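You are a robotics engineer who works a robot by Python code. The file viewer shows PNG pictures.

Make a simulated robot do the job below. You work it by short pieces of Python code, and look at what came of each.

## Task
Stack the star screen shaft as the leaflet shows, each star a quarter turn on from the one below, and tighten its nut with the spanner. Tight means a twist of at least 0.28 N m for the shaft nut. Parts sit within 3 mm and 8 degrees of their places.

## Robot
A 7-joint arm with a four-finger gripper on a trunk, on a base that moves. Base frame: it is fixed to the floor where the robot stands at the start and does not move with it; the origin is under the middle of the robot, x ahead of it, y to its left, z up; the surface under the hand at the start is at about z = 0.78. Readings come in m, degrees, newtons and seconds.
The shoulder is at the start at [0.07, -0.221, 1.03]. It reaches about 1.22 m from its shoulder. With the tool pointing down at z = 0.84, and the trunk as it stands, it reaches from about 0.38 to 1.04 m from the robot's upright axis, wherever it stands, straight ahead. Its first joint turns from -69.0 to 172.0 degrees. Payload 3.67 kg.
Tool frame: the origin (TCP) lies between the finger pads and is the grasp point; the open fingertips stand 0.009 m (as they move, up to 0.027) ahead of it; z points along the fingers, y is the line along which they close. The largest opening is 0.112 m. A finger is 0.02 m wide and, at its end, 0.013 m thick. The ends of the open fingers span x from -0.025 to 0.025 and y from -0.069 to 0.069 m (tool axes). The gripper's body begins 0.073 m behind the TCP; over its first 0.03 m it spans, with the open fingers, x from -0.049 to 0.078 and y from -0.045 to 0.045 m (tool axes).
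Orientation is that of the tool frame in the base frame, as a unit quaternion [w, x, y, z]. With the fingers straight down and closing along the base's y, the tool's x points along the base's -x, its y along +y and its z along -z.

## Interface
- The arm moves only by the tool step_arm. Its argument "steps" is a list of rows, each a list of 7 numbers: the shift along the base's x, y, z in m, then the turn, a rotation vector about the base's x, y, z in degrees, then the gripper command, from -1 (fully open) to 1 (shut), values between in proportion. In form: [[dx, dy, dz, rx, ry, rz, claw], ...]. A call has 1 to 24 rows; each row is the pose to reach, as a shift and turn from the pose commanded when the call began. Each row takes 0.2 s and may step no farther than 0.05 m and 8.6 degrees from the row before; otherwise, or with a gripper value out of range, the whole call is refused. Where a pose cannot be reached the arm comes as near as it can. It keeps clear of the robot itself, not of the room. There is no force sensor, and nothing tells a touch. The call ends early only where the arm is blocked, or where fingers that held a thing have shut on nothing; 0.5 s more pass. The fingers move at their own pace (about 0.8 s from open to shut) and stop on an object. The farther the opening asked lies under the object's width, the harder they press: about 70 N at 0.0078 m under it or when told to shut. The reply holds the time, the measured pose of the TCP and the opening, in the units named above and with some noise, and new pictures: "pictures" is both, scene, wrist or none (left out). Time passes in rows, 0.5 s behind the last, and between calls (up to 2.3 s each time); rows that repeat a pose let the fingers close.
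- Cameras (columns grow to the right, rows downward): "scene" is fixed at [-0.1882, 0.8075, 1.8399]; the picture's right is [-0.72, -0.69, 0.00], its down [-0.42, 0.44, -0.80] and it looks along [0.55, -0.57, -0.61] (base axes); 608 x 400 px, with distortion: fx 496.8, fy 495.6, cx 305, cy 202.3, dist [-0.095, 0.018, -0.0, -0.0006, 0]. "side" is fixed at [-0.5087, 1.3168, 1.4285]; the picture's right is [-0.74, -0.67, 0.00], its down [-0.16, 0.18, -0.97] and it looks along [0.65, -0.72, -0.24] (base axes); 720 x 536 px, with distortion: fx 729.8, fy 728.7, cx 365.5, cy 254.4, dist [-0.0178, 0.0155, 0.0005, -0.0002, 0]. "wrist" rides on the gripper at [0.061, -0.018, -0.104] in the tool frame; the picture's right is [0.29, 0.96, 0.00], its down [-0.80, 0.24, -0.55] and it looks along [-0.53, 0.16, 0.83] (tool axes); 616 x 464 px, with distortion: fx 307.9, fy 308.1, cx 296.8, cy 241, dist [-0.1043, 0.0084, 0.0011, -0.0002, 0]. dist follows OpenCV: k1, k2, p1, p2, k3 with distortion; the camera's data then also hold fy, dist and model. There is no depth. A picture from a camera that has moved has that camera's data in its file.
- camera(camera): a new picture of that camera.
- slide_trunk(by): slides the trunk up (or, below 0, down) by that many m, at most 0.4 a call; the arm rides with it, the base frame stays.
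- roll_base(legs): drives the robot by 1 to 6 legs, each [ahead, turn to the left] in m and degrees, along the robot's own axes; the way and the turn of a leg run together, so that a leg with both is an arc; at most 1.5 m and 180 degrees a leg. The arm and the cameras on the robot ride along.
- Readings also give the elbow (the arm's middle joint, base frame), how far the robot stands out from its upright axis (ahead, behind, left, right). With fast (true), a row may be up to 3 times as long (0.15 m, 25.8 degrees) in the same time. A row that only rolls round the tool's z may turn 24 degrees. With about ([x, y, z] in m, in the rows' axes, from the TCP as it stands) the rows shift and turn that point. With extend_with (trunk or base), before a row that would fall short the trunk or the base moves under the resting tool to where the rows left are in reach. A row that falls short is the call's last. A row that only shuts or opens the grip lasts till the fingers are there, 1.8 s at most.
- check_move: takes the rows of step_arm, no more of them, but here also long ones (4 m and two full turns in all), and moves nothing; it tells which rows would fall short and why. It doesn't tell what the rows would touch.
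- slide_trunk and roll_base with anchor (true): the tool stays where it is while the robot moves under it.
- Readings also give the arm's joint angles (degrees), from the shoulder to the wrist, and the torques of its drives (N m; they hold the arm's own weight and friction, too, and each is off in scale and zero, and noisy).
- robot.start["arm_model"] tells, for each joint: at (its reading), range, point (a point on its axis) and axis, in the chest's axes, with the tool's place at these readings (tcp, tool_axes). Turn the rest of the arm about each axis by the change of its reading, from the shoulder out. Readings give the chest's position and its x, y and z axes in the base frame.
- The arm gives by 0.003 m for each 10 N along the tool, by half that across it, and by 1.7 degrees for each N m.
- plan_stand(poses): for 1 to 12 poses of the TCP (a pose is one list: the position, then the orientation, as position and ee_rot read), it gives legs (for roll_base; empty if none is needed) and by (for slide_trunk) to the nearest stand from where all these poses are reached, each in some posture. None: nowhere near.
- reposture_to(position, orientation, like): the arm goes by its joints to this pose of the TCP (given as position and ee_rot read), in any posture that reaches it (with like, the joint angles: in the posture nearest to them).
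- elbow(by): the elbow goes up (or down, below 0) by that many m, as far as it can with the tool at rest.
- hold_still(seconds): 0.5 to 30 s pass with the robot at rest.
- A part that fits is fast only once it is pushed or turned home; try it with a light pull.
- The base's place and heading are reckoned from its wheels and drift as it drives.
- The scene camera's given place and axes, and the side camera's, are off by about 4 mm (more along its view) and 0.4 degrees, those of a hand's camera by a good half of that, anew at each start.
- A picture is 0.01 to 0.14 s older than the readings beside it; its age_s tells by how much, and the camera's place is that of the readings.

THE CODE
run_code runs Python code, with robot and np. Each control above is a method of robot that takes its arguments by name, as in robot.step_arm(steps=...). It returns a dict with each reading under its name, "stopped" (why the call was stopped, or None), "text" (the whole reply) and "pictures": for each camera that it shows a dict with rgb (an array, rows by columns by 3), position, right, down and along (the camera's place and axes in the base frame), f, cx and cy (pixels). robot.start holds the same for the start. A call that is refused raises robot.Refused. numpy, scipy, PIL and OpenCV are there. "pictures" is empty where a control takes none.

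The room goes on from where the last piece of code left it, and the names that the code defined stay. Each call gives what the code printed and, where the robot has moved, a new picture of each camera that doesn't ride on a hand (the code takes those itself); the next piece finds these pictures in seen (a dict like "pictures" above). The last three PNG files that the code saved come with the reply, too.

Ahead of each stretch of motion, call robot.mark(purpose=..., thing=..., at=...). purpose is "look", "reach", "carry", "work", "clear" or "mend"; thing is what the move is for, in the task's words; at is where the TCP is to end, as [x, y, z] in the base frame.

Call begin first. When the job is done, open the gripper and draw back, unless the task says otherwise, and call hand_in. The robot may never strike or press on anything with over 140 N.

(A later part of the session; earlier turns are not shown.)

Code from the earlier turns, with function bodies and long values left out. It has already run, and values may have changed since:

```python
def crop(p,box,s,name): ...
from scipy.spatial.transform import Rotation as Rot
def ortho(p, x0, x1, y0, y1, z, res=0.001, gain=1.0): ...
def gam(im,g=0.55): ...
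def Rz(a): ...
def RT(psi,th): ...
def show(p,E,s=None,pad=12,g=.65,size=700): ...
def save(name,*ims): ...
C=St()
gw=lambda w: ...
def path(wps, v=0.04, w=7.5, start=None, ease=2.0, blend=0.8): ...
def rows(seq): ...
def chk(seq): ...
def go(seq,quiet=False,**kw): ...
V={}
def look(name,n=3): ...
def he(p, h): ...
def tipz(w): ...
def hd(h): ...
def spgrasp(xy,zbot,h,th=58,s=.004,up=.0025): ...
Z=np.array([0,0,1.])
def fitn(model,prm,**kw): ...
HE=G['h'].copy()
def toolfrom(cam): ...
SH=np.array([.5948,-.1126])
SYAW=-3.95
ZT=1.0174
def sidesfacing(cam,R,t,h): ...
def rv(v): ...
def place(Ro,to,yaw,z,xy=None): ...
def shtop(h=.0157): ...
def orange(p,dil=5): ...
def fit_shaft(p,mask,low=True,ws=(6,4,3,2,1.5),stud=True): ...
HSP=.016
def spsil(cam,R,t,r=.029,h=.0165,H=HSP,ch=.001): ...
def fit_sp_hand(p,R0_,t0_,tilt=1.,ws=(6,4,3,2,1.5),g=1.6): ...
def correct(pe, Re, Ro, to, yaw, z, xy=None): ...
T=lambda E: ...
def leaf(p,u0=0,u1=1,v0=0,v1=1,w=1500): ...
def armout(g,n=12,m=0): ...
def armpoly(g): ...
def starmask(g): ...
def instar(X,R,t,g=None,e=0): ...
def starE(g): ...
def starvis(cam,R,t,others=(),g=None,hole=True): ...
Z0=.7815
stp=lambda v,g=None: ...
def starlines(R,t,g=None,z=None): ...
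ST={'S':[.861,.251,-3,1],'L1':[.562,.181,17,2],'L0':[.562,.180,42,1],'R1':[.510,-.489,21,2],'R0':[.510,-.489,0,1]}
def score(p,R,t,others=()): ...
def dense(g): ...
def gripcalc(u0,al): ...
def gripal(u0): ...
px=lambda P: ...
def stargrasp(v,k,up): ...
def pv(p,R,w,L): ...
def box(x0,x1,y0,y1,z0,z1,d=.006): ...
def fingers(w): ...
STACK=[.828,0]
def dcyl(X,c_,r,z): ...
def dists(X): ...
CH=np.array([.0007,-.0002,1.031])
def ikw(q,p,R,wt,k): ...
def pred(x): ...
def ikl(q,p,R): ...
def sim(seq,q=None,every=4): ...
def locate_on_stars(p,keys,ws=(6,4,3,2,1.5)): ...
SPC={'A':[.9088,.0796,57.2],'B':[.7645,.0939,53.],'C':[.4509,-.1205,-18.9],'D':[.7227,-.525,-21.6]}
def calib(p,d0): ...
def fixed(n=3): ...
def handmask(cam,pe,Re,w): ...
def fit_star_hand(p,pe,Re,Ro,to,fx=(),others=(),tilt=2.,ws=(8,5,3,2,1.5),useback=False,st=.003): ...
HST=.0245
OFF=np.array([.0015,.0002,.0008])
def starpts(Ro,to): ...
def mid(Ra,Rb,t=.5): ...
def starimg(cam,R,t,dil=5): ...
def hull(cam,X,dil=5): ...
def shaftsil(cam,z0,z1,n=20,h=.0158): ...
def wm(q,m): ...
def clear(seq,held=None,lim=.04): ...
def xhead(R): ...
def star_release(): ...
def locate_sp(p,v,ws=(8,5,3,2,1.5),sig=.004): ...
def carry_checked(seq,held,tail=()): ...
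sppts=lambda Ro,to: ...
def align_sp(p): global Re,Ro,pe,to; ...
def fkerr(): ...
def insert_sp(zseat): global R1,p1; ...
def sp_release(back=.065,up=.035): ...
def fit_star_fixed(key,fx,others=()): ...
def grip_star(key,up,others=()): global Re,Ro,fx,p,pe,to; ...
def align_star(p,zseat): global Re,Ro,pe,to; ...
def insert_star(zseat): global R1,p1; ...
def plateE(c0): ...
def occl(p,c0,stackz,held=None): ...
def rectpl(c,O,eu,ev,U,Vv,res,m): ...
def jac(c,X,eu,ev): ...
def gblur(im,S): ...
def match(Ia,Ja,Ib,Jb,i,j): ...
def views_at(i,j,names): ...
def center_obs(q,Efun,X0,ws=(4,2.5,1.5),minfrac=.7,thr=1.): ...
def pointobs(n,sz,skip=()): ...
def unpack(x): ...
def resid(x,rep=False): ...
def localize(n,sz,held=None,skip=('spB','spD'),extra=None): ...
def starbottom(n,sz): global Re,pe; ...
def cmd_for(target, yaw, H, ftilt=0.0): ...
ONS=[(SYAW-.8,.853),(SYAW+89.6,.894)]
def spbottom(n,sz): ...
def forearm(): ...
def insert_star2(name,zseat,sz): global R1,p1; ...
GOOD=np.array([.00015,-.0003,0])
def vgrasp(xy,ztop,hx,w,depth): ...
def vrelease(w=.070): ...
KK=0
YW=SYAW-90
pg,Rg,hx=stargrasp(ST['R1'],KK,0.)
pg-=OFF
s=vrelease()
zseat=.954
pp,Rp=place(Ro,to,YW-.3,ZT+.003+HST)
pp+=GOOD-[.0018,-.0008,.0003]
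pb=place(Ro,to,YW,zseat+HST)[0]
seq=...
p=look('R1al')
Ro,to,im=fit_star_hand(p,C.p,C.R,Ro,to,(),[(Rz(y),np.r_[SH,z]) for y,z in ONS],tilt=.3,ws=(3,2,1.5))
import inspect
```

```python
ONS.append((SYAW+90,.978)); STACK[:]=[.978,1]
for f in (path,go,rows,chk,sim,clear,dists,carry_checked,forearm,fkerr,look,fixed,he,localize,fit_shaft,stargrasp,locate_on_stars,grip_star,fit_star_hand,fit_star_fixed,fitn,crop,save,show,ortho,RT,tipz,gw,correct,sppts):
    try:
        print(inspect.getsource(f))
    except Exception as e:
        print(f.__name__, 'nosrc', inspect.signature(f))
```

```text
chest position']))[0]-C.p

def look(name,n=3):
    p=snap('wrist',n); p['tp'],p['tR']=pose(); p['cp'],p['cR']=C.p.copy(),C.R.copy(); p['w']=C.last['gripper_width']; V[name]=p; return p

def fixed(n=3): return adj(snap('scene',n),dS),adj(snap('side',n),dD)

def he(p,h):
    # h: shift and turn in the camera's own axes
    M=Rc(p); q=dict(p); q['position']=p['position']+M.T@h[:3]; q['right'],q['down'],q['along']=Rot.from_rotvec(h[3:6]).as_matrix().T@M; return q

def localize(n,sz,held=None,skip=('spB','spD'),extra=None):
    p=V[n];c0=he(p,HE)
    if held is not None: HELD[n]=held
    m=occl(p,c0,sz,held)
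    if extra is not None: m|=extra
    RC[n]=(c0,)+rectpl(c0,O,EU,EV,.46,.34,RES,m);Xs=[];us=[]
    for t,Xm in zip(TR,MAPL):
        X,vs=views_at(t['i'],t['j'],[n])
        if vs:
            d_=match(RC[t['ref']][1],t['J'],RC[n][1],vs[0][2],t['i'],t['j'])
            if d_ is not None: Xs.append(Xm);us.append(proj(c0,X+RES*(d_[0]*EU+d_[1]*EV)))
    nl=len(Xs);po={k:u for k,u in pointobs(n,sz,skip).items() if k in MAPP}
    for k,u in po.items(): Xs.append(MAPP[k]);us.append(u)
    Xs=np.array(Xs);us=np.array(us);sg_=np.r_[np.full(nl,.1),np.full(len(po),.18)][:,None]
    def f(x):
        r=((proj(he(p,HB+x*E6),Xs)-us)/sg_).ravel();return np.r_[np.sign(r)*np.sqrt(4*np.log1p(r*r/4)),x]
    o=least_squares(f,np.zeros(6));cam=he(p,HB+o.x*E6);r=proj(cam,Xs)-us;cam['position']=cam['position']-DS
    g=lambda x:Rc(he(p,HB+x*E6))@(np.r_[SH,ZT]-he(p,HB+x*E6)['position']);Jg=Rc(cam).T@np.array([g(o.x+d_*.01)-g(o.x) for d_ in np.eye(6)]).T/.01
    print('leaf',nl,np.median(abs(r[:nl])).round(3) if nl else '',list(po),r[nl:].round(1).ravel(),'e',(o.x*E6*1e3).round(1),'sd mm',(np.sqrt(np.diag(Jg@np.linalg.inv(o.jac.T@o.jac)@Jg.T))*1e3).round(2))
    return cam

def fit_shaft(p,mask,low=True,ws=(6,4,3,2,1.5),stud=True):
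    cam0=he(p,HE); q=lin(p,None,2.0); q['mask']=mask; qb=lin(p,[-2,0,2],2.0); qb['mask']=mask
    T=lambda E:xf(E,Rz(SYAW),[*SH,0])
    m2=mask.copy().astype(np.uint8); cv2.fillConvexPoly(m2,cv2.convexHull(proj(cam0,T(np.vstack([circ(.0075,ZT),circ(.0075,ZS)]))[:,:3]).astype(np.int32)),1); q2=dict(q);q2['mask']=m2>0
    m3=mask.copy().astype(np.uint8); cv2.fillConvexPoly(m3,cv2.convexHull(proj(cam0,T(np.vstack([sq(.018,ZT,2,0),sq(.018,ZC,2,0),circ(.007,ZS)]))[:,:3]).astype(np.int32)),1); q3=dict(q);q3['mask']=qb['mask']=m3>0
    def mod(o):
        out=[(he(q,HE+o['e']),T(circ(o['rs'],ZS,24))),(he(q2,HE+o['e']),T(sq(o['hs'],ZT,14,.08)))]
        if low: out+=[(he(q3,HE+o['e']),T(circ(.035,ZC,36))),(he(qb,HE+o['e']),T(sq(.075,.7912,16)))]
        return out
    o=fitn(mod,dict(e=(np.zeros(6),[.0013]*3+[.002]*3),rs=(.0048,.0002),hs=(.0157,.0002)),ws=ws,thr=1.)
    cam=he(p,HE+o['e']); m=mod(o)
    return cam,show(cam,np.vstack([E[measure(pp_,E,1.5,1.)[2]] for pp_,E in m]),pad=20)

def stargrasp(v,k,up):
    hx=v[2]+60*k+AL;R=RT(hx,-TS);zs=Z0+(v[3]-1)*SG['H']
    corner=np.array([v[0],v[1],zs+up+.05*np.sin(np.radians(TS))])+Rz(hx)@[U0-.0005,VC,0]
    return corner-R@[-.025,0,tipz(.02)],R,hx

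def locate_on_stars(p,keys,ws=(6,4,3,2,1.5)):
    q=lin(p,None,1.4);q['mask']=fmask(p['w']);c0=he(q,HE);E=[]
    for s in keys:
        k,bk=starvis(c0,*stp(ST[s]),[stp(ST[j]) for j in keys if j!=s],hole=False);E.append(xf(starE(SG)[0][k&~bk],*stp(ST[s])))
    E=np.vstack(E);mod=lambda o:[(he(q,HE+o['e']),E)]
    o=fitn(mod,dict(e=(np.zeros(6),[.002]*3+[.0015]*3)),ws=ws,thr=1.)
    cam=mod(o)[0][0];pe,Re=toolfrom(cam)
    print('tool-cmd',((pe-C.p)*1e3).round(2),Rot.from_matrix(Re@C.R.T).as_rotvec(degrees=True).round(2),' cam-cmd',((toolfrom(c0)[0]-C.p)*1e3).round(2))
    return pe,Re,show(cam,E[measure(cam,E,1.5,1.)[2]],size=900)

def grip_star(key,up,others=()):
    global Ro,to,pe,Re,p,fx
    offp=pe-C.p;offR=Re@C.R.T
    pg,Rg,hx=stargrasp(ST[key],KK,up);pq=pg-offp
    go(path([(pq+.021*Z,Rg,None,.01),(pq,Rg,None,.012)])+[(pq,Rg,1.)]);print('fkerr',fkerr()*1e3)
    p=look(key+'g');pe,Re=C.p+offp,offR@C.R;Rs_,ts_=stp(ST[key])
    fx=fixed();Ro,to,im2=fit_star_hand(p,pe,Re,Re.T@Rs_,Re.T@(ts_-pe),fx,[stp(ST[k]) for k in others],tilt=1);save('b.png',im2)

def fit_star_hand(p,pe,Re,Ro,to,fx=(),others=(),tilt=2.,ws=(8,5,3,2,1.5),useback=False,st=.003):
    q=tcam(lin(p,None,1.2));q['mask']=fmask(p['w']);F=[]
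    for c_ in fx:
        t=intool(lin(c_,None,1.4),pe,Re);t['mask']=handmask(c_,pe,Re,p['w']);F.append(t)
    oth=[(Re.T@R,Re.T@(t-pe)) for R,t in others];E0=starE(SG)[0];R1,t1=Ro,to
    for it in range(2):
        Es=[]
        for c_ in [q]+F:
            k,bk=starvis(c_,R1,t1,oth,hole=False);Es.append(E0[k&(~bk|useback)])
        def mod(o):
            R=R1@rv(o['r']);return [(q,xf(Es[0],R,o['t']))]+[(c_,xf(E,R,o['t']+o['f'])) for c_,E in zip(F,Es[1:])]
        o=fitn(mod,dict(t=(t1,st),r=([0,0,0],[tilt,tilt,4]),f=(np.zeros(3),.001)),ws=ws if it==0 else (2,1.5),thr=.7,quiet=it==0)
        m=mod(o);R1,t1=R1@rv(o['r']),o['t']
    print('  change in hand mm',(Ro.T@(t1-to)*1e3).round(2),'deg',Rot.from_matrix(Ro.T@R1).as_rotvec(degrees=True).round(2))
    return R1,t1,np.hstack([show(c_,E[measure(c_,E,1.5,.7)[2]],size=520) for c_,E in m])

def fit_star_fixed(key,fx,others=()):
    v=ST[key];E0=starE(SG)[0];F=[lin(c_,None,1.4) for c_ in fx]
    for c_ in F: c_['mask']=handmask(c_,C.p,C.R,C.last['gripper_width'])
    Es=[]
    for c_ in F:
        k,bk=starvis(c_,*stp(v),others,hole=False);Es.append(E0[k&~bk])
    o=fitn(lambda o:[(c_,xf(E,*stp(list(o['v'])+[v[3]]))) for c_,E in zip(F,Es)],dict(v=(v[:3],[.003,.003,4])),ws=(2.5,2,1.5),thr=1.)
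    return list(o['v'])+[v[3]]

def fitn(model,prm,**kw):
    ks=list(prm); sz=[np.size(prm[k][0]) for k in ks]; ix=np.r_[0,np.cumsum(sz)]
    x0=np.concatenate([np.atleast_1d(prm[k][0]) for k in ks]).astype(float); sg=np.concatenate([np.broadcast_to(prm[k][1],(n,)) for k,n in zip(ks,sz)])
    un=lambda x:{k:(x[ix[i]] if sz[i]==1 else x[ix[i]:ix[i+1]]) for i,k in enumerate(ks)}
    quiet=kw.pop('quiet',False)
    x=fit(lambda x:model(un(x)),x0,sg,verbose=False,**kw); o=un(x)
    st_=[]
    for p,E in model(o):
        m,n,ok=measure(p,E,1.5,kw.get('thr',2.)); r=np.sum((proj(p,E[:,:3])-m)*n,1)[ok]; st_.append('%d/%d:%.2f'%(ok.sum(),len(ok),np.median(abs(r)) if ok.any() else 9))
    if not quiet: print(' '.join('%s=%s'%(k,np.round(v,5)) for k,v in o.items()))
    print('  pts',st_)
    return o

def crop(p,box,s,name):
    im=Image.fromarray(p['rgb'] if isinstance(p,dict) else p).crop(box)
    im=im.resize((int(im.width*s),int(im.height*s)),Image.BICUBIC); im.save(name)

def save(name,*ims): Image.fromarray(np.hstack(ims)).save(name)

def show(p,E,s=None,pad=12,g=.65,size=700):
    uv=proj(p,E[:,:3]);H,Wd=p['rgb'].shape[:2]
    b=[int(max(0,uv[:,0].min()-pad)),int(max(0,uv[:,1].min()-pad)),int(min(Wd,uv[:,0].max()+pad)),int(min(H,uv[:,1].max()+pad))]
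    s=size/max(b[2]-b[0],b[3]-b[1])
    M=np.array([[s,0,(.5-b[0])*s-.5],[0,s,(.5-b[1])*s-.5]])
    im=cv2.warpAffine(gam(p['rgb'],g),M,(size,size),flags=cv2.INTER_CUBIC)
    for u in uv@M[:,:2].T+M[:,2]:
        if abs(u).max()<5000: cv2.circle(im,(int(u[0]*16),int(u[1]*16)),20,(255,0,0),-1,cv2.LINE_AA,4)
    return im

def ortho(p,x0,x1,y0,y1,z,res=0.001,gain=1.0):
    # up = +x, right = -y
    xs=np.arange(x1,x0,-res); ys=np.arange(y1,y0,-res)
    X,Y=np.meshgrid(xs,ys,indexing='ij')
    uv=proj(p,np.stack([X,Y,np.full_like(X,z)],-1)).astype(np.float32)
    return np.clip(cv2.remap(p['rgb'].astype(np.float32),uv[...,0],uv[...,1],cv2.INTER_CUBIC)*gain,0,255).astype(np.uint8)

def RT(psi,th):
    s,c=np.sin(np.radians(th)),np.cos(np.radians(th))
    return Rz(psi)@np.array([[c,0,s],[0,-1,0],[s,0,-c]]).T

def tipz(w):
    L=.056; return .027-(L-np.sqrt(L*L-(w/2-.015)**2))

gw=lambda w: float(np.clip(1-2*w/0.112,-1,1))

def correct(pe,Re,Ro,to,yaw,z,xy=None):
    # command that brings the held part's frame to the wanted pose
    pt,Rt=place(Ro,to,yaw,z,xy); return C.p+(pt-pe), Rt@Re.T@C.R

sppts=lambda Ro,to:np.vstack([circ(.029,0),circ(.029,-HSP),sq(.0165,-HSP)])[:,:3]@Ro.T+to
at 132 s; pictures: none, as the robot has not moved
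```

```python
for k,p in V.items():
    if 'cp' in p: print(k,p['cp'].round(4),round(xhead(p['cR']),1),round(np.degrees(np.arcsin(p['cR'][2,0])),1),round(p['w'],4))
print(robot.start['arm_model'])
print(C.last['text'])
```

```text
start [ 0.6335 -0.054   1.3036] 180.0 0.0 0.112
w1 [0.63 0.   1.14] 108.0 -5.0 0.1121
w2 [0.72 0.15 0.95] 90.0 -14.0 0.0864
w3 [0.7616 0.1088 0.8472] -85.0 58.0 0.0778
g1 [0.7634 0.0983 0.8158] -85.0 58.0 0.0577
a1 [ 0.5919 -0.1085  1.0612] -52.0 58.0 0.0577
a1b [ 0.5906 -0.1097  1.0449] -52.6 58.4 0.0577
s1 [ 0.5906 -0.1097  0.8423] -52.6 58.4 0.0577
L1pre [0.5375 0.1122 0.8667] -86.7 -11.0 0.0261
L1g [0.5348 0.1119 0.8347] -86.7 -11.0 0.0216
L1pre2 [0.5378 0.1007 0.8587] -76.7 -11.0 0.0279
L1g2 [0.5382 0.102  0.835 ] -76.7 -11.0 0.0157
L1lift [0.5382 0.102  0.905 ] -76.7 -11.0 0.0157
L1al [ 0.5426 -0.177   1.0528] -99.5 -10.9 0.0157
L1in [ 0.541  -0.1761  1.041 ] -99.3 -10.7 0.0157
L1dn [ 0.541  -0.1761  0.8581] -99.3 -10.7 0.0157
Dpre [ 0.7112 -0.511   0.8474] -55.0 58.0 0.0763
Dg [ 0.7154 -0.5215  0.8163] -55.0 58.0 0.0576
Dal [ 0.5886 -0.1091  1.0576] -37.9 58.3 0.0576
in [ 0.5919 -0.111   1.0412] -74.0 0.1 0.057
Ddn [ 0.5874 -0.1094  0.8867] -38.3 58.5 0.0576
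L0pre [0.5012 0.1253 0.8418] -108.7 -11.0 0.0298
L0g [0.5012 0.1264 0.8142] -108.7 -11.0 0.0162
L0al [ 0.5795 -0.1923  1.055 ] -71.0 -11.0 0.0162
L0blk [ 0.5801 -0.1918  1.0429] -70.7 -10.9 0.0162
L0in [ 0.5795 -0.1912  1.0429] -70.7 -10.9 0.0162
L0al2 [ 0.5799 -0.1926  1.0519] -70.7 -10.9 0.0162
L0in2 [ 0.58   -0.193   1.0447] -71.1 -10.9 0.0162
L0dn [ 0.58   -0.193   0.9024] -71.1 -10.9 0.0162
Epre [ 0.8354 -0.5189  0.8462] -14.0 58.0 0.0754
Eg [ 0.8484 -0.5214  0.8188] -14.0 58.0 0.0577
Eal [ 0.5901 -0.1095  1.0581] -49.2 58.3 0.0577
Edn [ 0.5894 -0.1096  0.9323] -49.5 58.4 0.0577
Spre [0.8145 0.1852 0.8478] -97.6 -11.0 0.0275
Sg [0.8118 0.1844 0.812 ] -97.6 -11.0 0.0152
Sal [ 0.5411 -0.1761  1.0529] -99.6 -11.0 0.0152
Sin [ 0.5431 -0.1774  1.0442] -99.3 -11.0 0.0152
Sin2 [ 0.5424 -0.1768  1.0432] -99.3 -11.0 0.0152
Sdn [ 0.5424 -0.1768  0.9439] -99.3 -11.0 0.0152
Cpre [ 0.4439 -0.1195  0.8445] -90.0 -0.0 0.0692
Cg [ 0.4473 -0.1191  0.8132] -90.0 0.0 0.057
Cal [ 0.5927 -0.1119  1.0532] -74.0 0.0 0.057
Cdn [ 0.5919 -0.111   0.9773] -74.0 0.1 0.057
R1pre [ 0.586  -0.4697  0.8639] 44.8 -11.0 0.0294
R1g [ 0.5836 -0.472   0.8347] 44.8 -11.0 0.0159
R1al [ 0.5807 -0.1924  1.0506] -70.5 -10.8 0.0159
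R1in [ 0.5806 -0.1926  1.0404] -70.4 -10.8 0.0159
R1dn [ 0.5806 -0.1926  0.9826] -70.4 -10.8 0.0159
{'at': [139.26, 28.69, 78.39, 88.22, 132.67, 104.19, -119.44], 'range': [[-66.0, 170.0], [-23.0, 147.0], [-147.0, 147.0], [2.0, 144.0], [-164.0, 164.0], [-115.0, 115.0], [-172.0, 172.0]], 'point': [[0.0698, -0.1358, 0.0001], [0.0698, -0.2211, 0.0002], [0.1591, -0.296, 0.1039], [0.3843, -0.4392, 0.3542], [0.4779, -0.3281, 0.4159], [0.6336, -0.0526, 0.4959], [0.6336, -0.0526, 0.4409]], 'axis': [[0.0, -1.0, 0.0003], [0.7578, -0.0002, -0.6525], [0.5724, -0.4798, 0.6649], [-0.6793, 0.1768, 0.7123], [0.4769, 0.844, 0.2453], [-0.8705, 0.4921, -0.0008], [0.0008, -0.0003, -1.0]], 'slides': [False, False, False, False, False, False, False], 'tcp': [0.6337, -0.0527, 0.2744], 'tool_axes': [[-1.0, 0.0007, -0.0008], [0.0007, 1.0, -0.0003], [0.0008, -0.0003, -1.0]]}
clock: 132.4
position: [0.5811, -0.192, 0.9842]
ee_rot: [-0.055, 0.814, -0.572, -0.078]
gripper_width: 0.0159
joint angles: [147.1, 47.1, 41.7, 121.6, 130.5, 66.9, 120.6]
joint torques: [23.58, -18.68, 13.88, -9.95, 0.32, -0.86, 0.15]
elbow: [0.2962, -0.5857, 1.3253]
joints allow a turn about the tool's z of: [80.0, -310.0]
trunk travel left (down, up): [-0.478, 0.362]
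robot x, y, heading: [-0.0018, 0.0036, 0.2]
stands out: [0.661, 0.28, 0.3, 0.682]
chest position: [-0.0005, -0.0011, 1.0292]
chest axes: [[1.0, 0.0001, -0.0002], [-0.0001, 1.0, 0.0006], [0.0002, -0.0006, 1.0]]
at 132 s; pictures: none, as the robot has not moved
```

```python
A=SPC['A'];print(A,ST,STACK,CH)
s,w0=star_release()
for h in (-75,-60):
    pg,Rg=spgrasp(A[:2],Z0,h)
    pre=pg+.031*Z-.011*hd(h)
    seq=s+path(w0+[(C.p+[.01,-.005,.095],mid(C.R,Rg,.08),gw(.035)),([.70,-.02,1.09],mid(C.R,Rg,.45),gw(.05)),([.83,.13,.98],mid(C.R,Rg,.85),gw(.07)),(pre+.04*Z-.015*hd(h),Rg,gw(.076)),(pre,Rg,gw(.076),.02)],start=s[-1])
    print(h);sim(seq);clear(seq);chk(seq)
for h in (140,):
    pg,Rg=vgrasp(A[:2],.7977,h,.057,.0095)
    pre=pg+.031*Z
    seq=s+path(w0+[(C.p+[.01,-.005,.095],RT(-55,-9),gw(.035)),([.68,-.03,1.09],RT(30,0),gw(.05)),([.83,.11,.98],RT(110,0),gw(.068)),(pre+.04*Z,Rg,None),(pre,Rg,None,.02)],start=s[-1])
    print(h);sim(seq);clear(seq);chk(seq)
fx=fixed();crop(fx[0],(170,150,330,270),6,'a.png');crop(fx[1],(230,220,470,400),4,'b.png')
```

```text
[0.9088, 0.0796, 57.2] {'R0': [np.float64(0.5095320033053242), np.float64(-0.4906114943066944), np.float64(53.296629635590705), 1]} [0.978, 1] [ 0.0007 -0.0002  1.031 ]
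-75
3 [ 0.587 -0.201  1.037] [150.  47.  43. 119. 133.  73. 120.] elb [ 0.28 -0.58  1.34] sw 60 d_shaft 0.194
7 [ 0.652 -0.098  1.085] [149.  25.  46. 107. 131.  77. 126.] elb [ 0.34 -0.42  1.43] sw 43 d_shaft 0.258
11 [0.738 0.024 1.058] [142.   2.  45.  90. 127.  83. 130.] elb [ 0.41 -0.21  1.42] sw 28 d_shaft 0.278
15 [0.829 0.122 0.979] [129. -18.  37.  66. 121.  92. 129.] elb [ 0.47 -0.04  1.31] sw 18 d_shaft 0.272
19 [0.903 0.102 0.872] [110. -19.  39.  51.  99. 101. 129.] elb [ 0.54 -0.03  1.17] sw 31 d_shaft 0.153
21 [0.905 0.094 0.85 ] [108. -18.  38.  52.  98. 100. 130.] elb [ 0.54 -0.04  1.16] sw 31 d_shaft 0.141
22 {('body', 'shaft'): (0.0353, 0), ('fing', 'shaft'): (0.0074, 6), ('fing', 'stack'): (0.0, 0), ('fing', 'board'): (0.0124, 21), ('fing', 'table'): (0.0353, 21)}
22 every row is in reach
-60
3 [ 0.587 -0.201  1.037] [150.  47.  43. 119. 133.  72. 119.] elb [ 0.28 -0.58  1.34] sw 60 d_shaft 0.194
7 [ 0.651 -0.099  1.084] [149.  26.  47. 109. 129.  75. 124.] elb [ 0.34 -0.43  1.43] sw 45 d_shaft 0.257
11 [0.737 0.022 1.059] [143.   4.  46.  94. 123.  78. 126.] elb [ 0.4  -0.23  1.43] sw 30 d_shaft 0.275
15 [0.827 0.121 0.981] [132. -16.  39.  75. 114.  83. 126.] elb [ 0.46 -0.06  1.34] sw 19 d_shaft 0.279
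19 [0.897 0.1   0.872] [118. -19.  34.  66. 100.  85. 128.] elb [ 0.51 -0.03  1.23] sw 21 d_shaft 0.197
21 [0.901 0.093 0.85 ] [117. -19.  33.  66.  99.  84. 129.] elb [ 0.52 -0.03  1.22] sw 21 d_shaft 0.185
22 {('body', 'shaft'): (0.0353, 0), ('fing', 'shaft'): (0.007, 7), ('fing', 'stack'): (0.0, 0), ('fing', 'board'): (0.0144, 21), ('fing', 'leaf'): (0.0327, 21), ('fing', 'table'): (0.0353, 21)}
22 every row is in reach
140
3 [ 0.586 -0.202  1.031] [149.  48.  44. 119. 133.  73. 115.] elb [ 0.28 -0.59  1.33] sw 62 d_shaft 0.194
7 [ 0.609 -0.163  1.08 ] [145.  43.  53. 112. 134.  81.  90.] elb [ 0.32 -0.55  1.35] sw 62 d_shaft 0.259
11 [ 0.64  -0.105  1.084] [138.  36.  60. 107. 131.  83.  66.] elb [ 0.37 -0.5   1.35] sw 61 d_shaft 0.262
15 [ 0.671 -0.048  1.089] [133.  31.  66. 102. 127.  84.  40.] elb [ 0.42 -0.46  1.34] sw 62 d_shaft 0.266
19 [0.718 0.006 1.062] [126.  25.  71.  95. 122.  85.  13.] elb [ 0.47 -0.41  1.3 ] sw 65 d_shaft 0.248
23 [0.774 0.057 1.021] [118.  18.  74.  85. 117.  86. -18.] elb [ 0.52 -0.35  1.26] sw 67 d_shaft 0.213
27 [0.83  0.105 0.978] [111.  11.  76.  74. 113.  87. -50.] elb [ 0.56 -0.29  1.21] sw 70 d_shaft 0.174
31 [0.903 0.082 0.889] [103.   9.  76.  63. 107.  85. -86.] elb [ 0.58 -0.27  1.14] sw 73 d_shaft 0.128
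34 [0.909 0.08  0.845] [100.   9.  75.  63. 106.  83. -89.] elb [ 0.58 -0.27  1.12] sw 73 d_shaft 0.114
35 {('body', 'shaft'): (0.0353, 0), ('fing', 'shaft'): (0.0119, 8), ('fing', 'stack'): (0.0, 0), ('fing', 'leaf'): (0.014, 32), ('body', 'leaf'): (0.0066, 32), ('body', 'board'): (-0.0001, 32), ('fing', 'board'): (0.0122, 34), ('fing', 'table'): (0.0394, 34)}
35 would fall short: row 15, 16, 17, 18 (row 15: joint 5, 7 at its end (1 is at the shoulder); short by 0.013 m and 104.0 degrees; another posture of the arm reaches the last pose; with extend_with the robot looks for a place from which the rows are in reach)
at 132 s; pictures: scene, side, a.png, b.png
```

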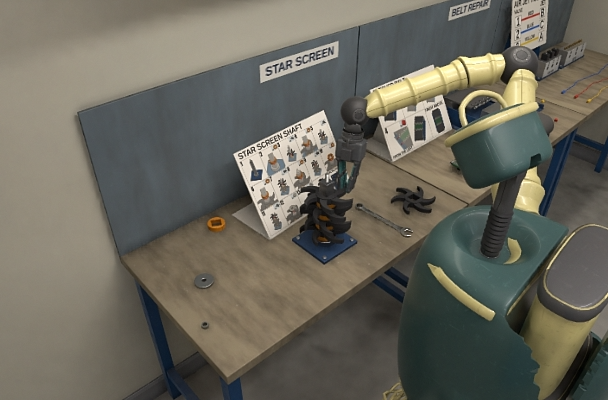

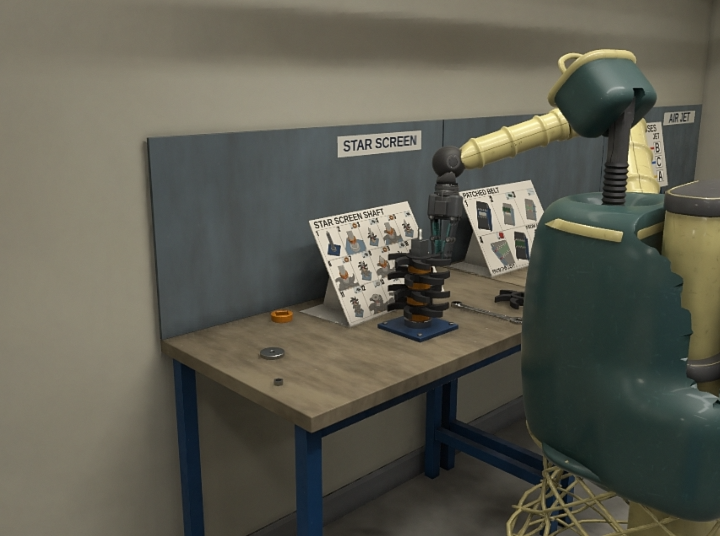

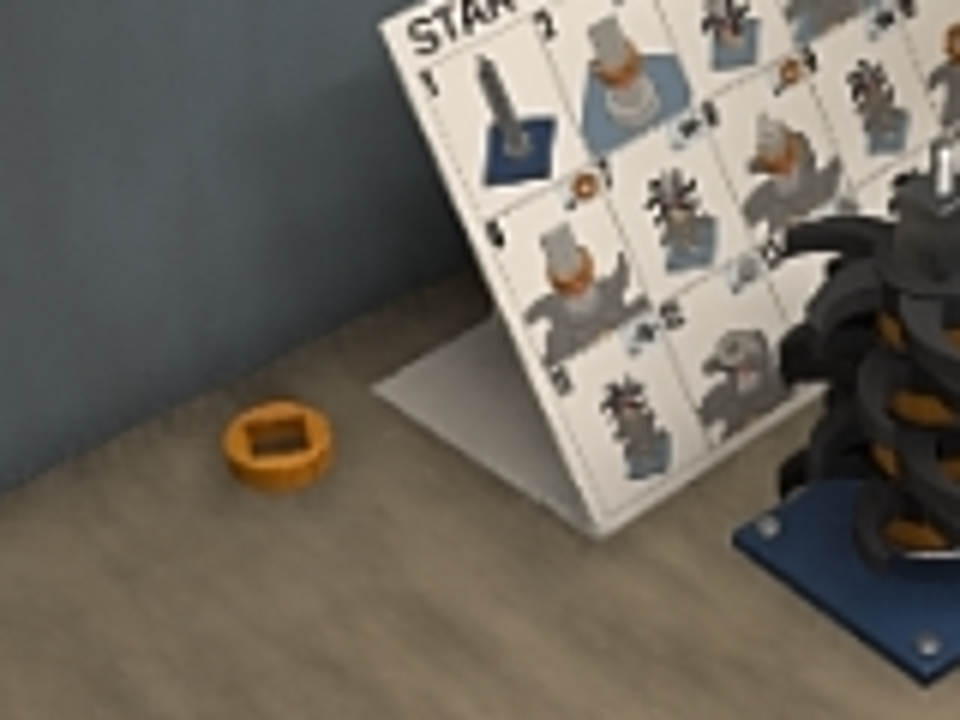

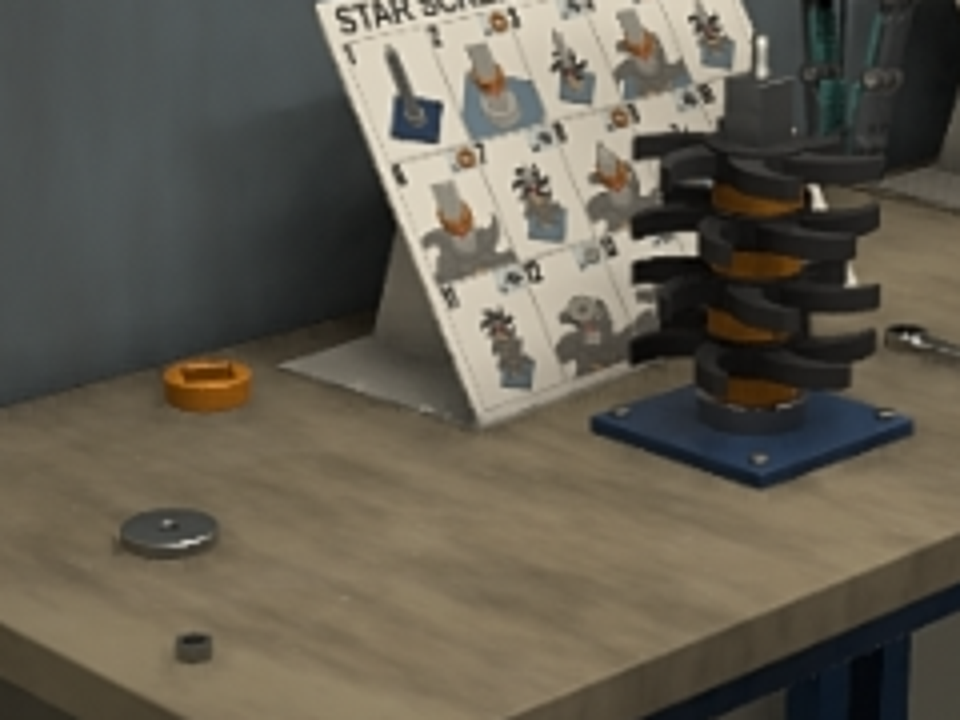

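```python
s,w0=star_release()
for h in (-16,-55):
    pg,Rg=spgrasp(A[:2],Z0,h)
    pre=pg+.031*Z-.013*hd(h)
    seq=s+path(w0+[(C.p+[.012,-.005,.112],mid(C.R,Rg,.1),gw(.035)),([.70,-.0,1.10],mid(C.R,Rg,.45),gw(.05)),([.80,.12,.99],mid(C.R,Rg,.85),gw(.07)),(pre+.04*Z-.03*hd(h),Rg,gw(.074)),(pre,Rg,gw(.074),.02)],start=s[-1])
    print(h);q=sim(seq);clear(seq+[(pg,Rg,gw(.074))]);chk(seq)
    hp=h-61.15 if h>-30 else h+28.85
    pp,Rp=spgrasp(SH,ZT+.008,hp)
    seq2=path([(pg+.06*Z-.02*hd(h),None,None,.03),([.78,.08,1.02],mid(Rg,Rp,.4),None),(pp+.055*Z+[.02,.03,0],Rp,None),(pp+.035*Z,Rp,None,.02),(pp,Rp,None,.012)],start=(pg,Rg,gw(.05)))
    sim(seq2,q)
```

```text
-16
3 [ 0.586 -0.202  1.035] [150.  47.  43. 119. 132.  72. 118.] elb [ 0.28 -0.59  1.34] sw 61 d_shaft 0.194
7 [ 0.637 -0.116  1.097] [150.  33.  49. 113. 127.  72. 115.] elb [ 0.31 -0.48  1.41] sw 51 d_shaft 0.268
11 [0.711 0.013 1.087] [146.  15.  51. 105. 115.  67. 115.] elb [ 0.37 -0.33  1.44] sw 38 d_shaft 0.272
15 [0.792 0.108 0.998] [141.  -3.  45. 100.  92.  58. 120.] elb [ 0.42 -0.17  1.42] sw 25 d_shaft 0.256
19 [0.867 0.092 0.884] [132. -10.  33.  97.  69.  53. 131.] elb [ 0.47 -0.11  1.35] sw 18 d_shaft 0.179
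22 [0.892 0.084 0.85 ] [128. -10.  31.  94.  66.  52. 132.] elb [ 0.49 -0.11  1.32] sw 18 d_shaft 0.158
24 {('body', 'shaft'): (0.0353, 0), ('fing', 'shaft'): (0.0176, 7), ('fing', 'stack'): (0.0, 0), ('fing', 'leaf'): (0.0168, 23), ('fing', 'table'): (0.0041, 23), ('fing', 'board'): (0.0282, 23), ('body', 'table'): (0.0343, 23)}
23 every row is in reach
3 [0.862 0.085 0.909] [134. -10.  34.  96.  75.  56. 129.] elb [ 0.46 -0.11  1.36] sw 18 d_shaft 0.147
7 [0.769 0.068 1.025] [144. -10.  41.  99.  98.  74. 128.] elb [ 0.39 -0.11  1.43] sw 16 d_shaft 0.221
11 [ 0.666 -0.029  1.087] [154.  -5.  40. 107. 113.  87. 135.] elb [ 0.32 -0.15  1.48] sw 13 d_shaft 0.291
15 [ 0.597 -0.104  1.099] [159.  -1.  38. 115. 119.  90. 141.] elb [ 0.28 -0.19  1.51] sw 13 d_shaft 0.259
19 [ 0.594 -0.108  1.063] [157.  -2.  37. 117. 118.  88. 145.] elb [ 0.3  -0.19  1.5 ] sw 13 d_shaft 0.234
-55
3 [ 0.586 -0.202  1.036] [150.  47.  43. 119. 133.  72. 119.] elb [ 0.28 -0.58  1.34] sw 61 d_shaft 0.194
7 [ 0.638 -0.114  1.097] [150.  30.  47. 110. 131.  76. 122.] elb [ 0.32 -0.46  1.42] sw 47 d_shaft 0.268
11 [0.713 0.016 1.085] [145.   8.  48.  97. 124.  78. 125.] elb [ 0.38 -0.27  1.44] sw 32 d_shaft 0.279
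15 [0.795 0.111 0.995] [137. -13.  41.  83. 113.  79. 127.] elb [ 0.43 -0.08  1.38] sw 20 d_shaft 0.291
19 [0.883 0.114 0.885] [121. -19.  35.  71.  98.  82. 128.] elb [ 0.5  -0.04  1.26] sw 21 d_shaft 0.214
22 [0.899 0.094 0.85 ] [118. -18.  33.  70.  97.  80. 129.] elb [ 0.51 -0.04  1.24] sw 21 d_shaft 0.188
24 {('body', 'shaft'): (0.0353, 0), ('fing', 'shaft'): (0.0199, 7), ('fing', 'stack'): (0.0, 0), ('fing', 'board'): (0.0095, 23), ('fing', 'leaf'): (0.021, 23), ('fing', 'table'): (0.0041, 23), ('body', 'table'): (0.0343, 23)}
23 every row is in reach
3 [0.87  0.095 0.91 ] [126. -16.  36.  77.  97.  80. 128.] elb [ 0.49 -0.06  1.29] sw 20 d_shaft 0.175
7 [0.771 0.069 1.024] [143.  -8.  43.  99.  95.  76. 128.] elb [ 0.4  -0.12  1.42] sw 19 d_shaft 0.241
11 [ 0.666 -0.028  1.086] [157.   6.  44. 122.  88.  70. 128.] elb [ 0.3  -0.25  1.5 ] sw 21 d_shaft 0.256
15 [ 0.594 -0.106  1.099] [165.  17.  42. 136.  83.  68. 126.] elb [ 0.23 -0.35  1.51] sw 25 d_shaft 0.256
19 [ 0.591 -0.111  1.063] [162.  16.  41. 138.  79.  68. 132.] elb [ 0.25 -0.34  1.51] sw 25 d_shaft 0.234
at 132 s; pictures: scene, side
```

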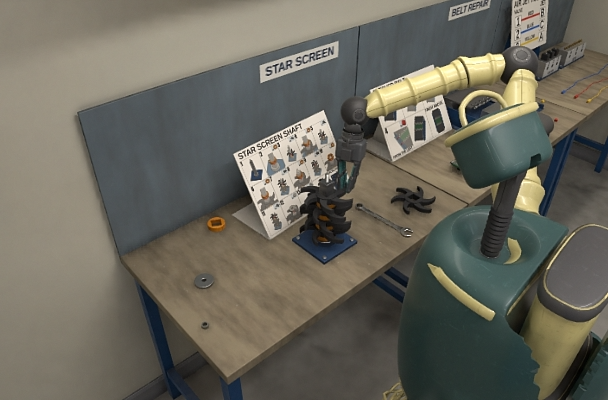

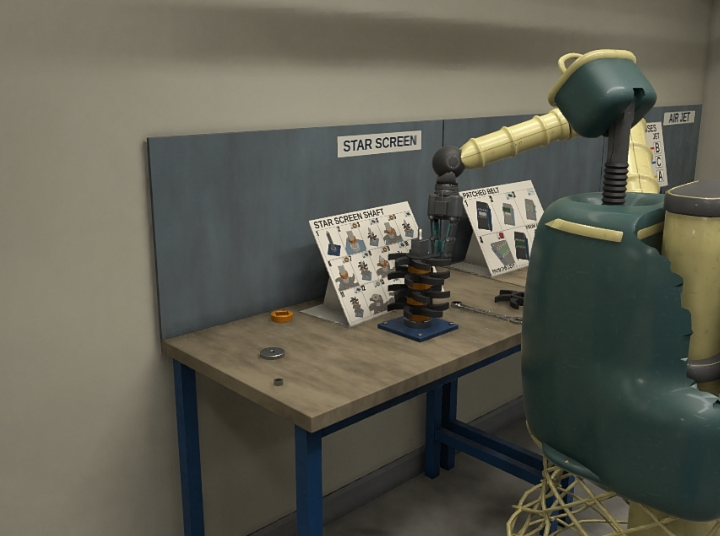

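```python
h=-18
s,w0=star_release()
pg,Rg=spgrasp(A[:2],Z0,h)
pre=pg+.031*Z-.013*hd(h)
seq=s+path(w0+[(C.p+[.012,-.005,.115],mid(C.R,Rg,.1),gw(.035)),([.70,-.0,1.10],mid(C.R,Rg,.45),gw(.05)),([.80,.12,.99],mid(C.R,Rg,.85),gw(.07)),(pre+.04*Z-.03*hd(h),Rg,gw(.074)),(pre,Rg,gw(.074),.02)],start=s[-1])
clear(seq)
robot.mark(purpose='clear',thing='fourth star',at=[float(a) for a in seq[3][0]])
go(seq[:1])
robot.mark(purpose='reach',thing='fifth spacer',at=[float(a) for a in pg])
go(seq[1:])
print(forearm())
p=look('Apre');t,a,im=locate_sp(p,A);save('a.png',im);save('b.png',gam(p['rgb'],.7))
```

```text
23 {('body', 'shaft'): (0.0353, 0), ('fing', 'shaft'): (0.0195, 7), ('fing', 'stack'): (0.0, 0), ('fing', 'leaf'): (0.0204, 22), ('fing', 'table'): (0.0351, 22), ('fing', 'board'): (0.0393, 22)}
t 133.0 p [ 0.5805 -0.1912  0.9845] err mm [-0.1  1.4  1.9] deg [0.19 0.05 0.21] w 0.0273
  q [147.1, 47.1, 41.7, 121.7, 130.5, 66.8, 120.7] tau [24.82, -17.94, 13.66, -10.64, -0.01, -0.41, 0.01] elb [0.2962, -0.5857, 1.3253] chest [-0.0006, -0.0009, 1.0293]
t 137.7 p [0.8938 0.0847 0.85  ] err mm [ 1.5 -0.3  0.3] deg [0.13 0.23 0.03] w 0.0736
  q [127.5, -10.7, 31.5, 92.7, 68.9, 53.1, 130.9] tau [41.18, 10.71, 5.17, -12.26, -0.76, 0.79, 0.06] elb [0.4898, -0.1039, 1.3137] chest [-0.0004, -0.0007, 1.0297]
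(np.float64(0.16280943259041275), np.float64(18.592892356183977))
t=[0.91094 0.07967 0.797  ] a=57.17107
  pts ['36/36:0.23', '52/52:0.21']
at 138 s; pictures: scene, side, a.png, b.png
```

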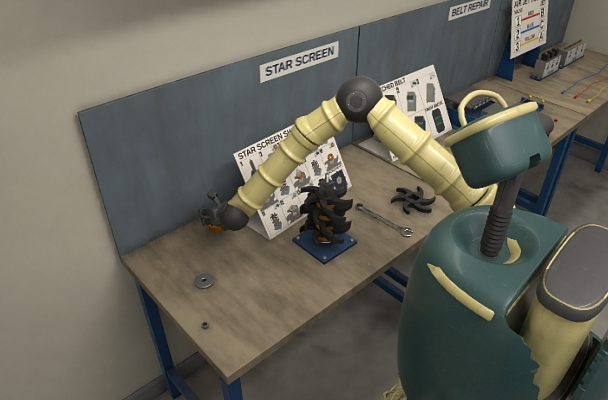

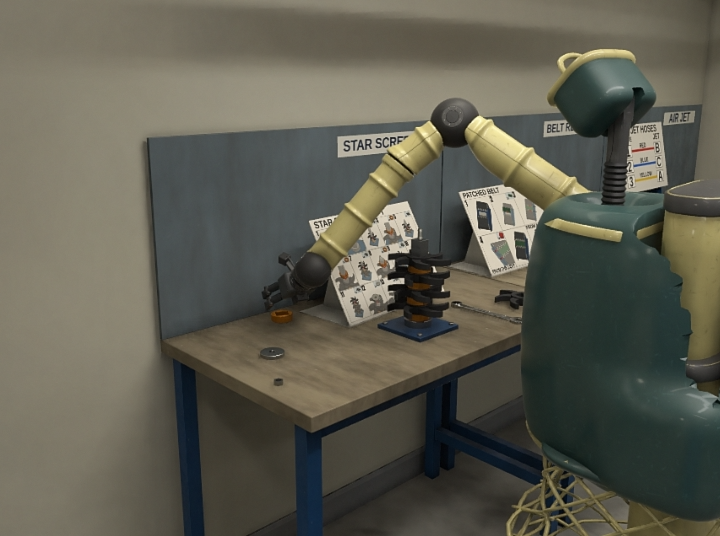

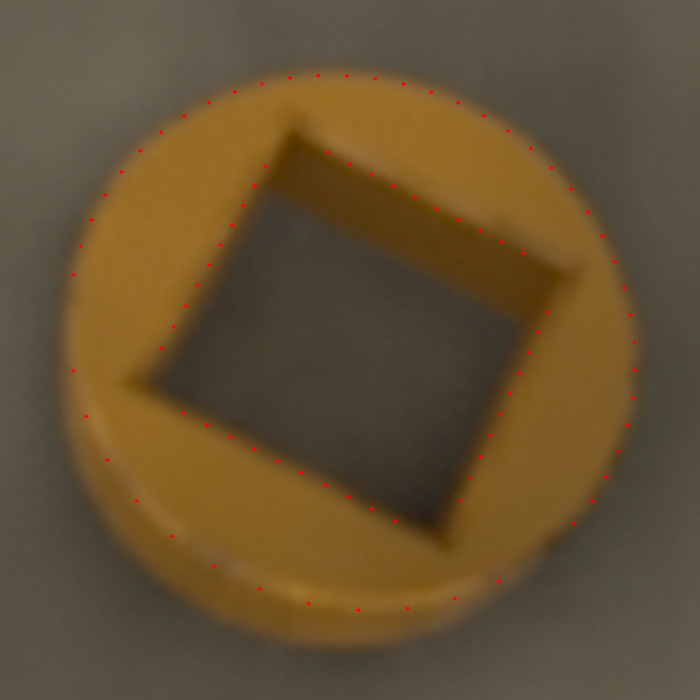

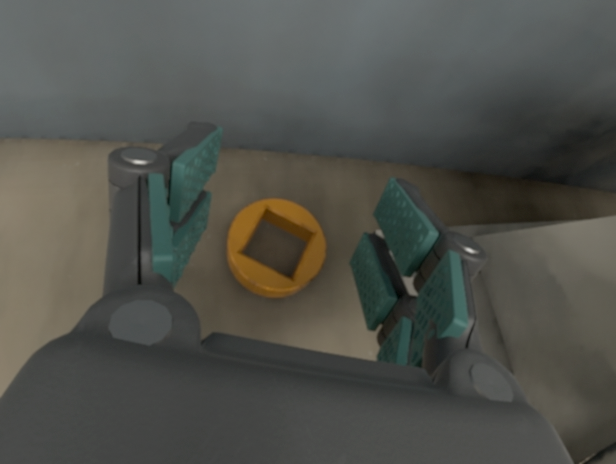

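```python
pe,Re=toolfrom(he(p,HE));off=pe-C.p;print(off*1e3,Rot.from_matrix(Re@C.R.T).as_rotvec(degrees=True))
pg,Rg=spgrasp(t[:2],t[2]-HSP,h);pq=pg-off;print(pg,pq)
assert .815<pq[2]<.8205
go(path([(pq+.012*Z,Rg,gw(.072),.015),(pq,Rg,gw(.070),.01)])+[(pq,Rg,gw(.050))]);print(fkerr()*1e3)
p=look('Ag');Ro,to,im=fit_sp_hand(p,Re.T@Rz(a),Re.T@(t-(C.p+off)),tilt=1.);save('a.png',im)
print(Rot.from_matrix(C.R@Ro@Rz(a).T).as_rotvec(degrees=True))
```

```text
[3.67568207 0.86806822 1.96902559] [ 0.05776642  0.19085131 -0.1732561 ]
[0.90680466 0.08101328 0.81819753] [0.90312898 0.08014521 0.8162285 ]
t 140.2 p [0.9035 0.0815 0.8177] err mm [0.4 1.4 1.5] deg [0.13 0.23 0.03] w 0.0575
  q [124.5, -11.5, 29.7, 90.9, 66.9, 52.4, 132.7] tau [40.51, 11.44, 3.71, -11.93, -0.58, 0.74, 0.22] elb [0.5082, -0.0989, 1.2879] chest [0.0008, -0.0002, 1.0304]
[1.50123122 1.01198983 1.9231621 ]
t=[-0.01562 -0.00002  0.01481] r=[0.10406 0.18237 0.29912]
  pts ['51/92:0.15', '49/52:0.18']
[-0.15537656 -0.00453942  0.47212212]
at 140 s; pictures: scene, side, a.png
```

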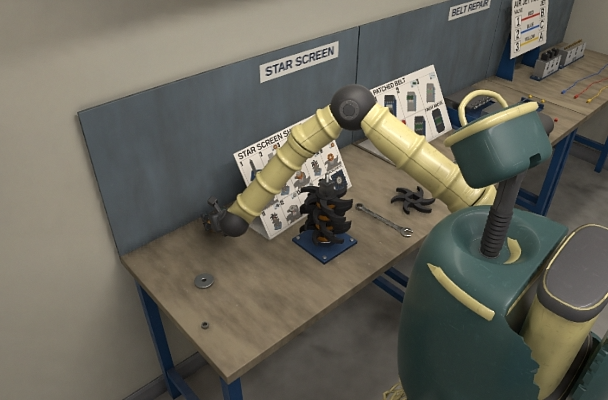

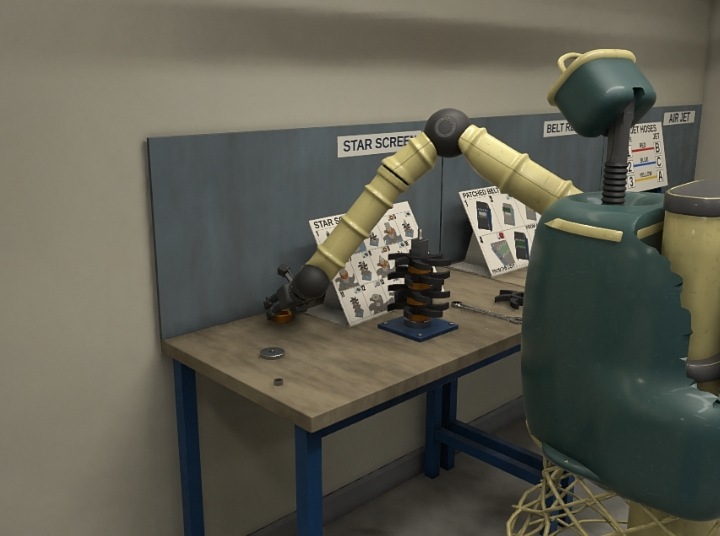

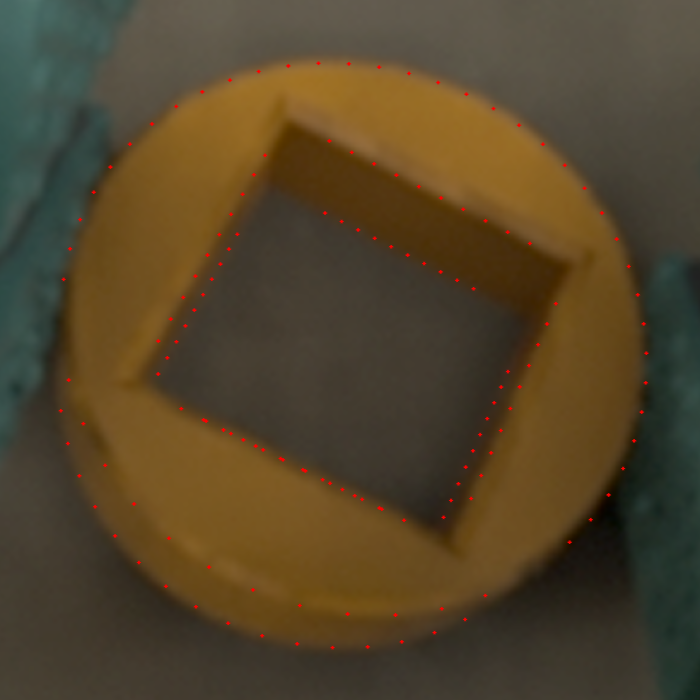

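```python
YW=SYAW
pp,Rp=place(Ro,to,YW,ZT+.005+HSP);Rp=RT(xhead(Rp),58);pp=np.r_[SH,ZT+.005]-Rp@(to+Ro@[0,0,-HSP])-[.0018,-.0004,.001];print(pp,xhead(Rp))
seq=path([(C.p+.06*Z-.02*hd(h),None,None,.03),([.775,.08,1.02],mid(C.R,Rp,.4),None),(pp+.057*Z+[.02,.03,0],Rp,None),(pp+.035*Z,Rp,None,.02),(pp,Rp,None,.012)])
carry_checked(seq,sppts(Ro,to),[(pp-.045*Z,Rp,C.g)])
robot.mark(purpose='carry',thing='fifth spacer',at=[float(a) for a in pp-.044*Z])
go(seq);p=look('Aal');align_sp(p);spbottom('Aal',.978);save('b.png',gam(p['rgb'],.7))
```

```text
[ 0.59226099 -0.10796618  1.05849975] -79.82667002958966
20 {('body', 'table'): (0.0363, 0), ('fing', 'leaf'): (0.0251, 5), ('fing', 'table'): (0.0041, 0), ('fing', 'board'): (0.0296, 0), ('held', 'table'): (0.002, 0), ('held', 'board'): (0.04, 0), ('fing', 'shaft'): (0.0097, 19), ('held', 'shaft'): (0.0039, 19)}
every row is in reach
t 144.5 p [ 0.5916 -0.1074  1.0574] err mm [-0.7  0.6 -1.1] deg [ 0.18 -0.1  -0.18] w 0.0575
  q [156.3, -2.0, 36.5, 116.3, 119.9, 89.0, 146.2] tau [23.84, 11.15, 2.27, -14.53, -0.85, 0.96, -0.07] elb [0.305, -0.1826, 1.4928] chest [0.0006, 0.0002, 1.0292]
t=[-0.01547 -0.00001  0.01486] r=[ 0.23297  0.00415 -0.29328]
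  pts ['51/92:0.21', '42/52:0.14']
e=[ 0.00109 -0.00074 -0.0014   0.00137 -0.00302  0.00147] rs=0.00503 hs=0.01539
  pts ['24/24:0.11', '28/56:0.11']
tool-cmd [1.19518978 0.62556517 1.4691237 ] [ 0.15863341 -0.22742067 -0.03332994]
spacer bottom [-0.44513128  1.06898218  5.56883497] [ 0.31385456 -0.10497614 -0.55987754]
leaf 109 0.043 [] [] e [ 0.8  0.1 -1.1  1.2 -0.5  1. ] sd mm [0.08 0.06 0.12]
by leaflet [-0.93  0.32  4.33] [ 0.26 -0.02 -0.74]
at 145 s; pictures: scene, side, a.png, b.png
```

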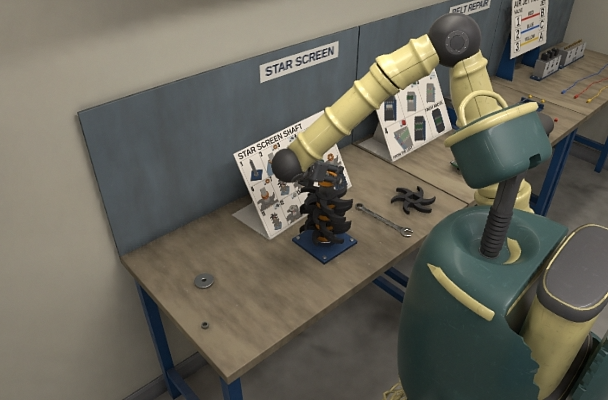

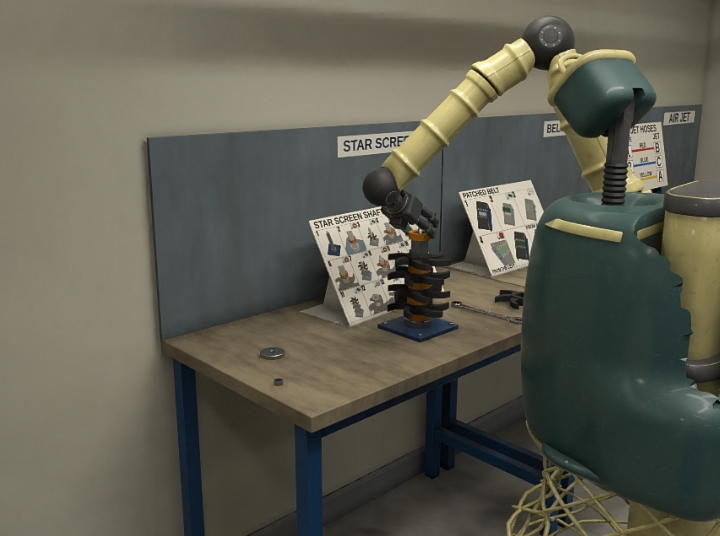

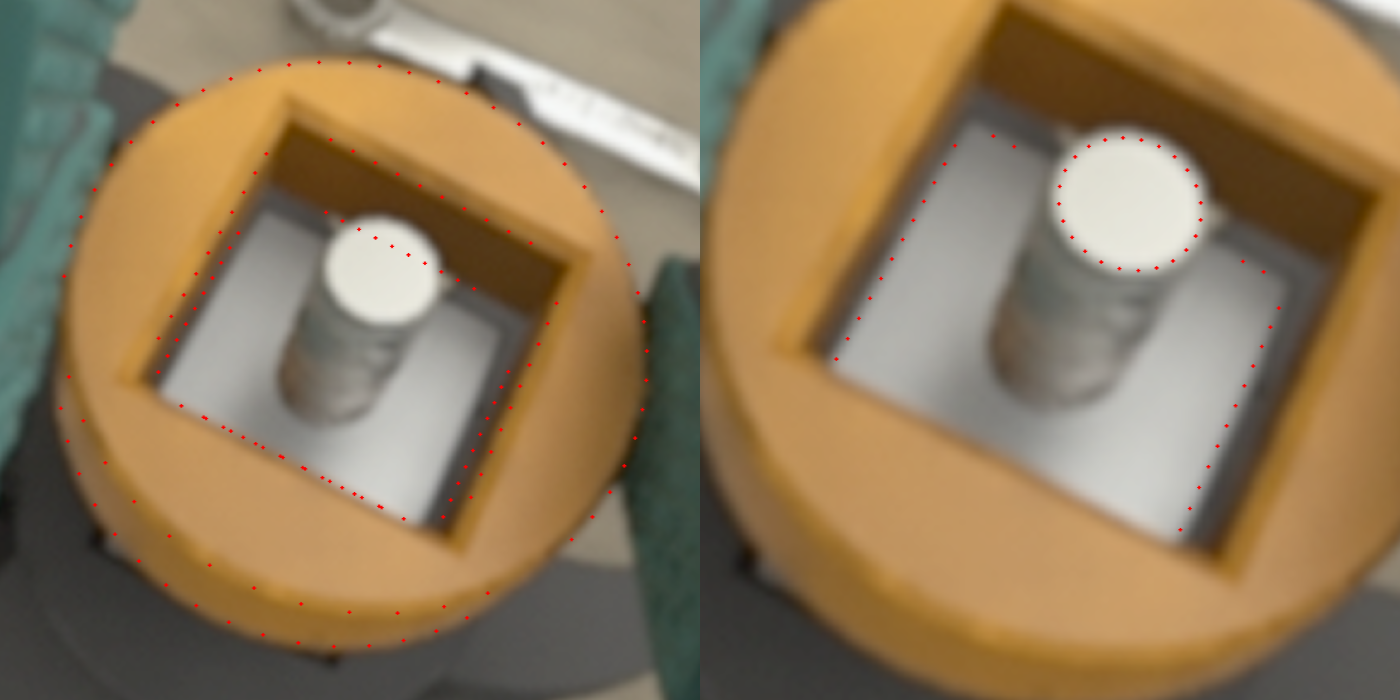

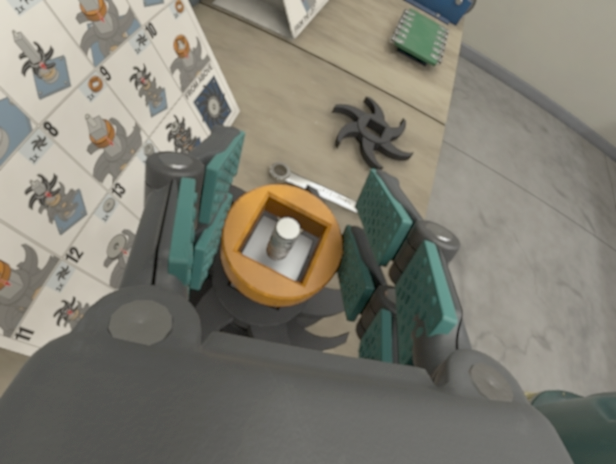

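```python
pe2,Re2=spbottom('Aal',.978)
pe=(pe+pe2-GOOD)/2;Re=mid(Re,Re2,.5)
insert_sp(.9792)
p=look('Adn');spbottom('Adn',.996);save('b.png',gam(p['rgb'],.7))
```

```text
leaf 109 0.043 [] [] e [ 0.8  0.1 -1.1  1.2 -0.5  1. ] sd mm [0.08 0.06 0.12]
by leaflet [-0.93  0.32  4.33] [ 0.26 -0.02 -0.74]
t 145.6 p [ 0.5934 -0.1072  1.0468] err mm [0.4 1.5 0.3] deg [0.2  0.35 0.17] w 0.0575
  q [155.5, -2.3, 36.2, 116.7, 119.3, 88.2, 146.4] tau [24.84, 12.67, -0.06, -11.96, -1.09, 0.89, 0.19] elb [0.3123, -0.1794, 1.489] chest [0.0003, 0.0003, 1.0292]
t=[-0.01537 -0.00003  0.01474] r=[-0.3455   1.2807  -0.08874]
  pts ['63/92:0.23', '43/52:0.10']
dz 0.0010148413225992137 [ 1.   1.5 -2.3  2.6 -0.2 -0.1  0.3]
t 146.9 p [ 0.5934 -0.1081  1.0154] err mm [0.4 0.6 0.1] deg [-0.05  0.36  0.06] w 0.0575
  q [153.2, -3.7, 35.5, 117.5, 118.8, 86.2, 149.2] tau [26.12, 11.29, 1.51, -11.62, -1.57, 0.25, 0.16] elb [0.3297, -0.1658, 1.4803] chest [0.0002, 0.0002, 1.0292]
fkerr [-0.16976008  1.91984924 -0.43137415]
leaf 76 0.05 [] [] e [-0.5  0.7 -0.2  1.5 -0.6 -1.3] sd mm [0.09 0.07 0.13]
by leaflet [  0.23   0.22 -37.53] [-0.08  0.55 -0.18]
at 147 s; pictures: scene, side, b.png
```

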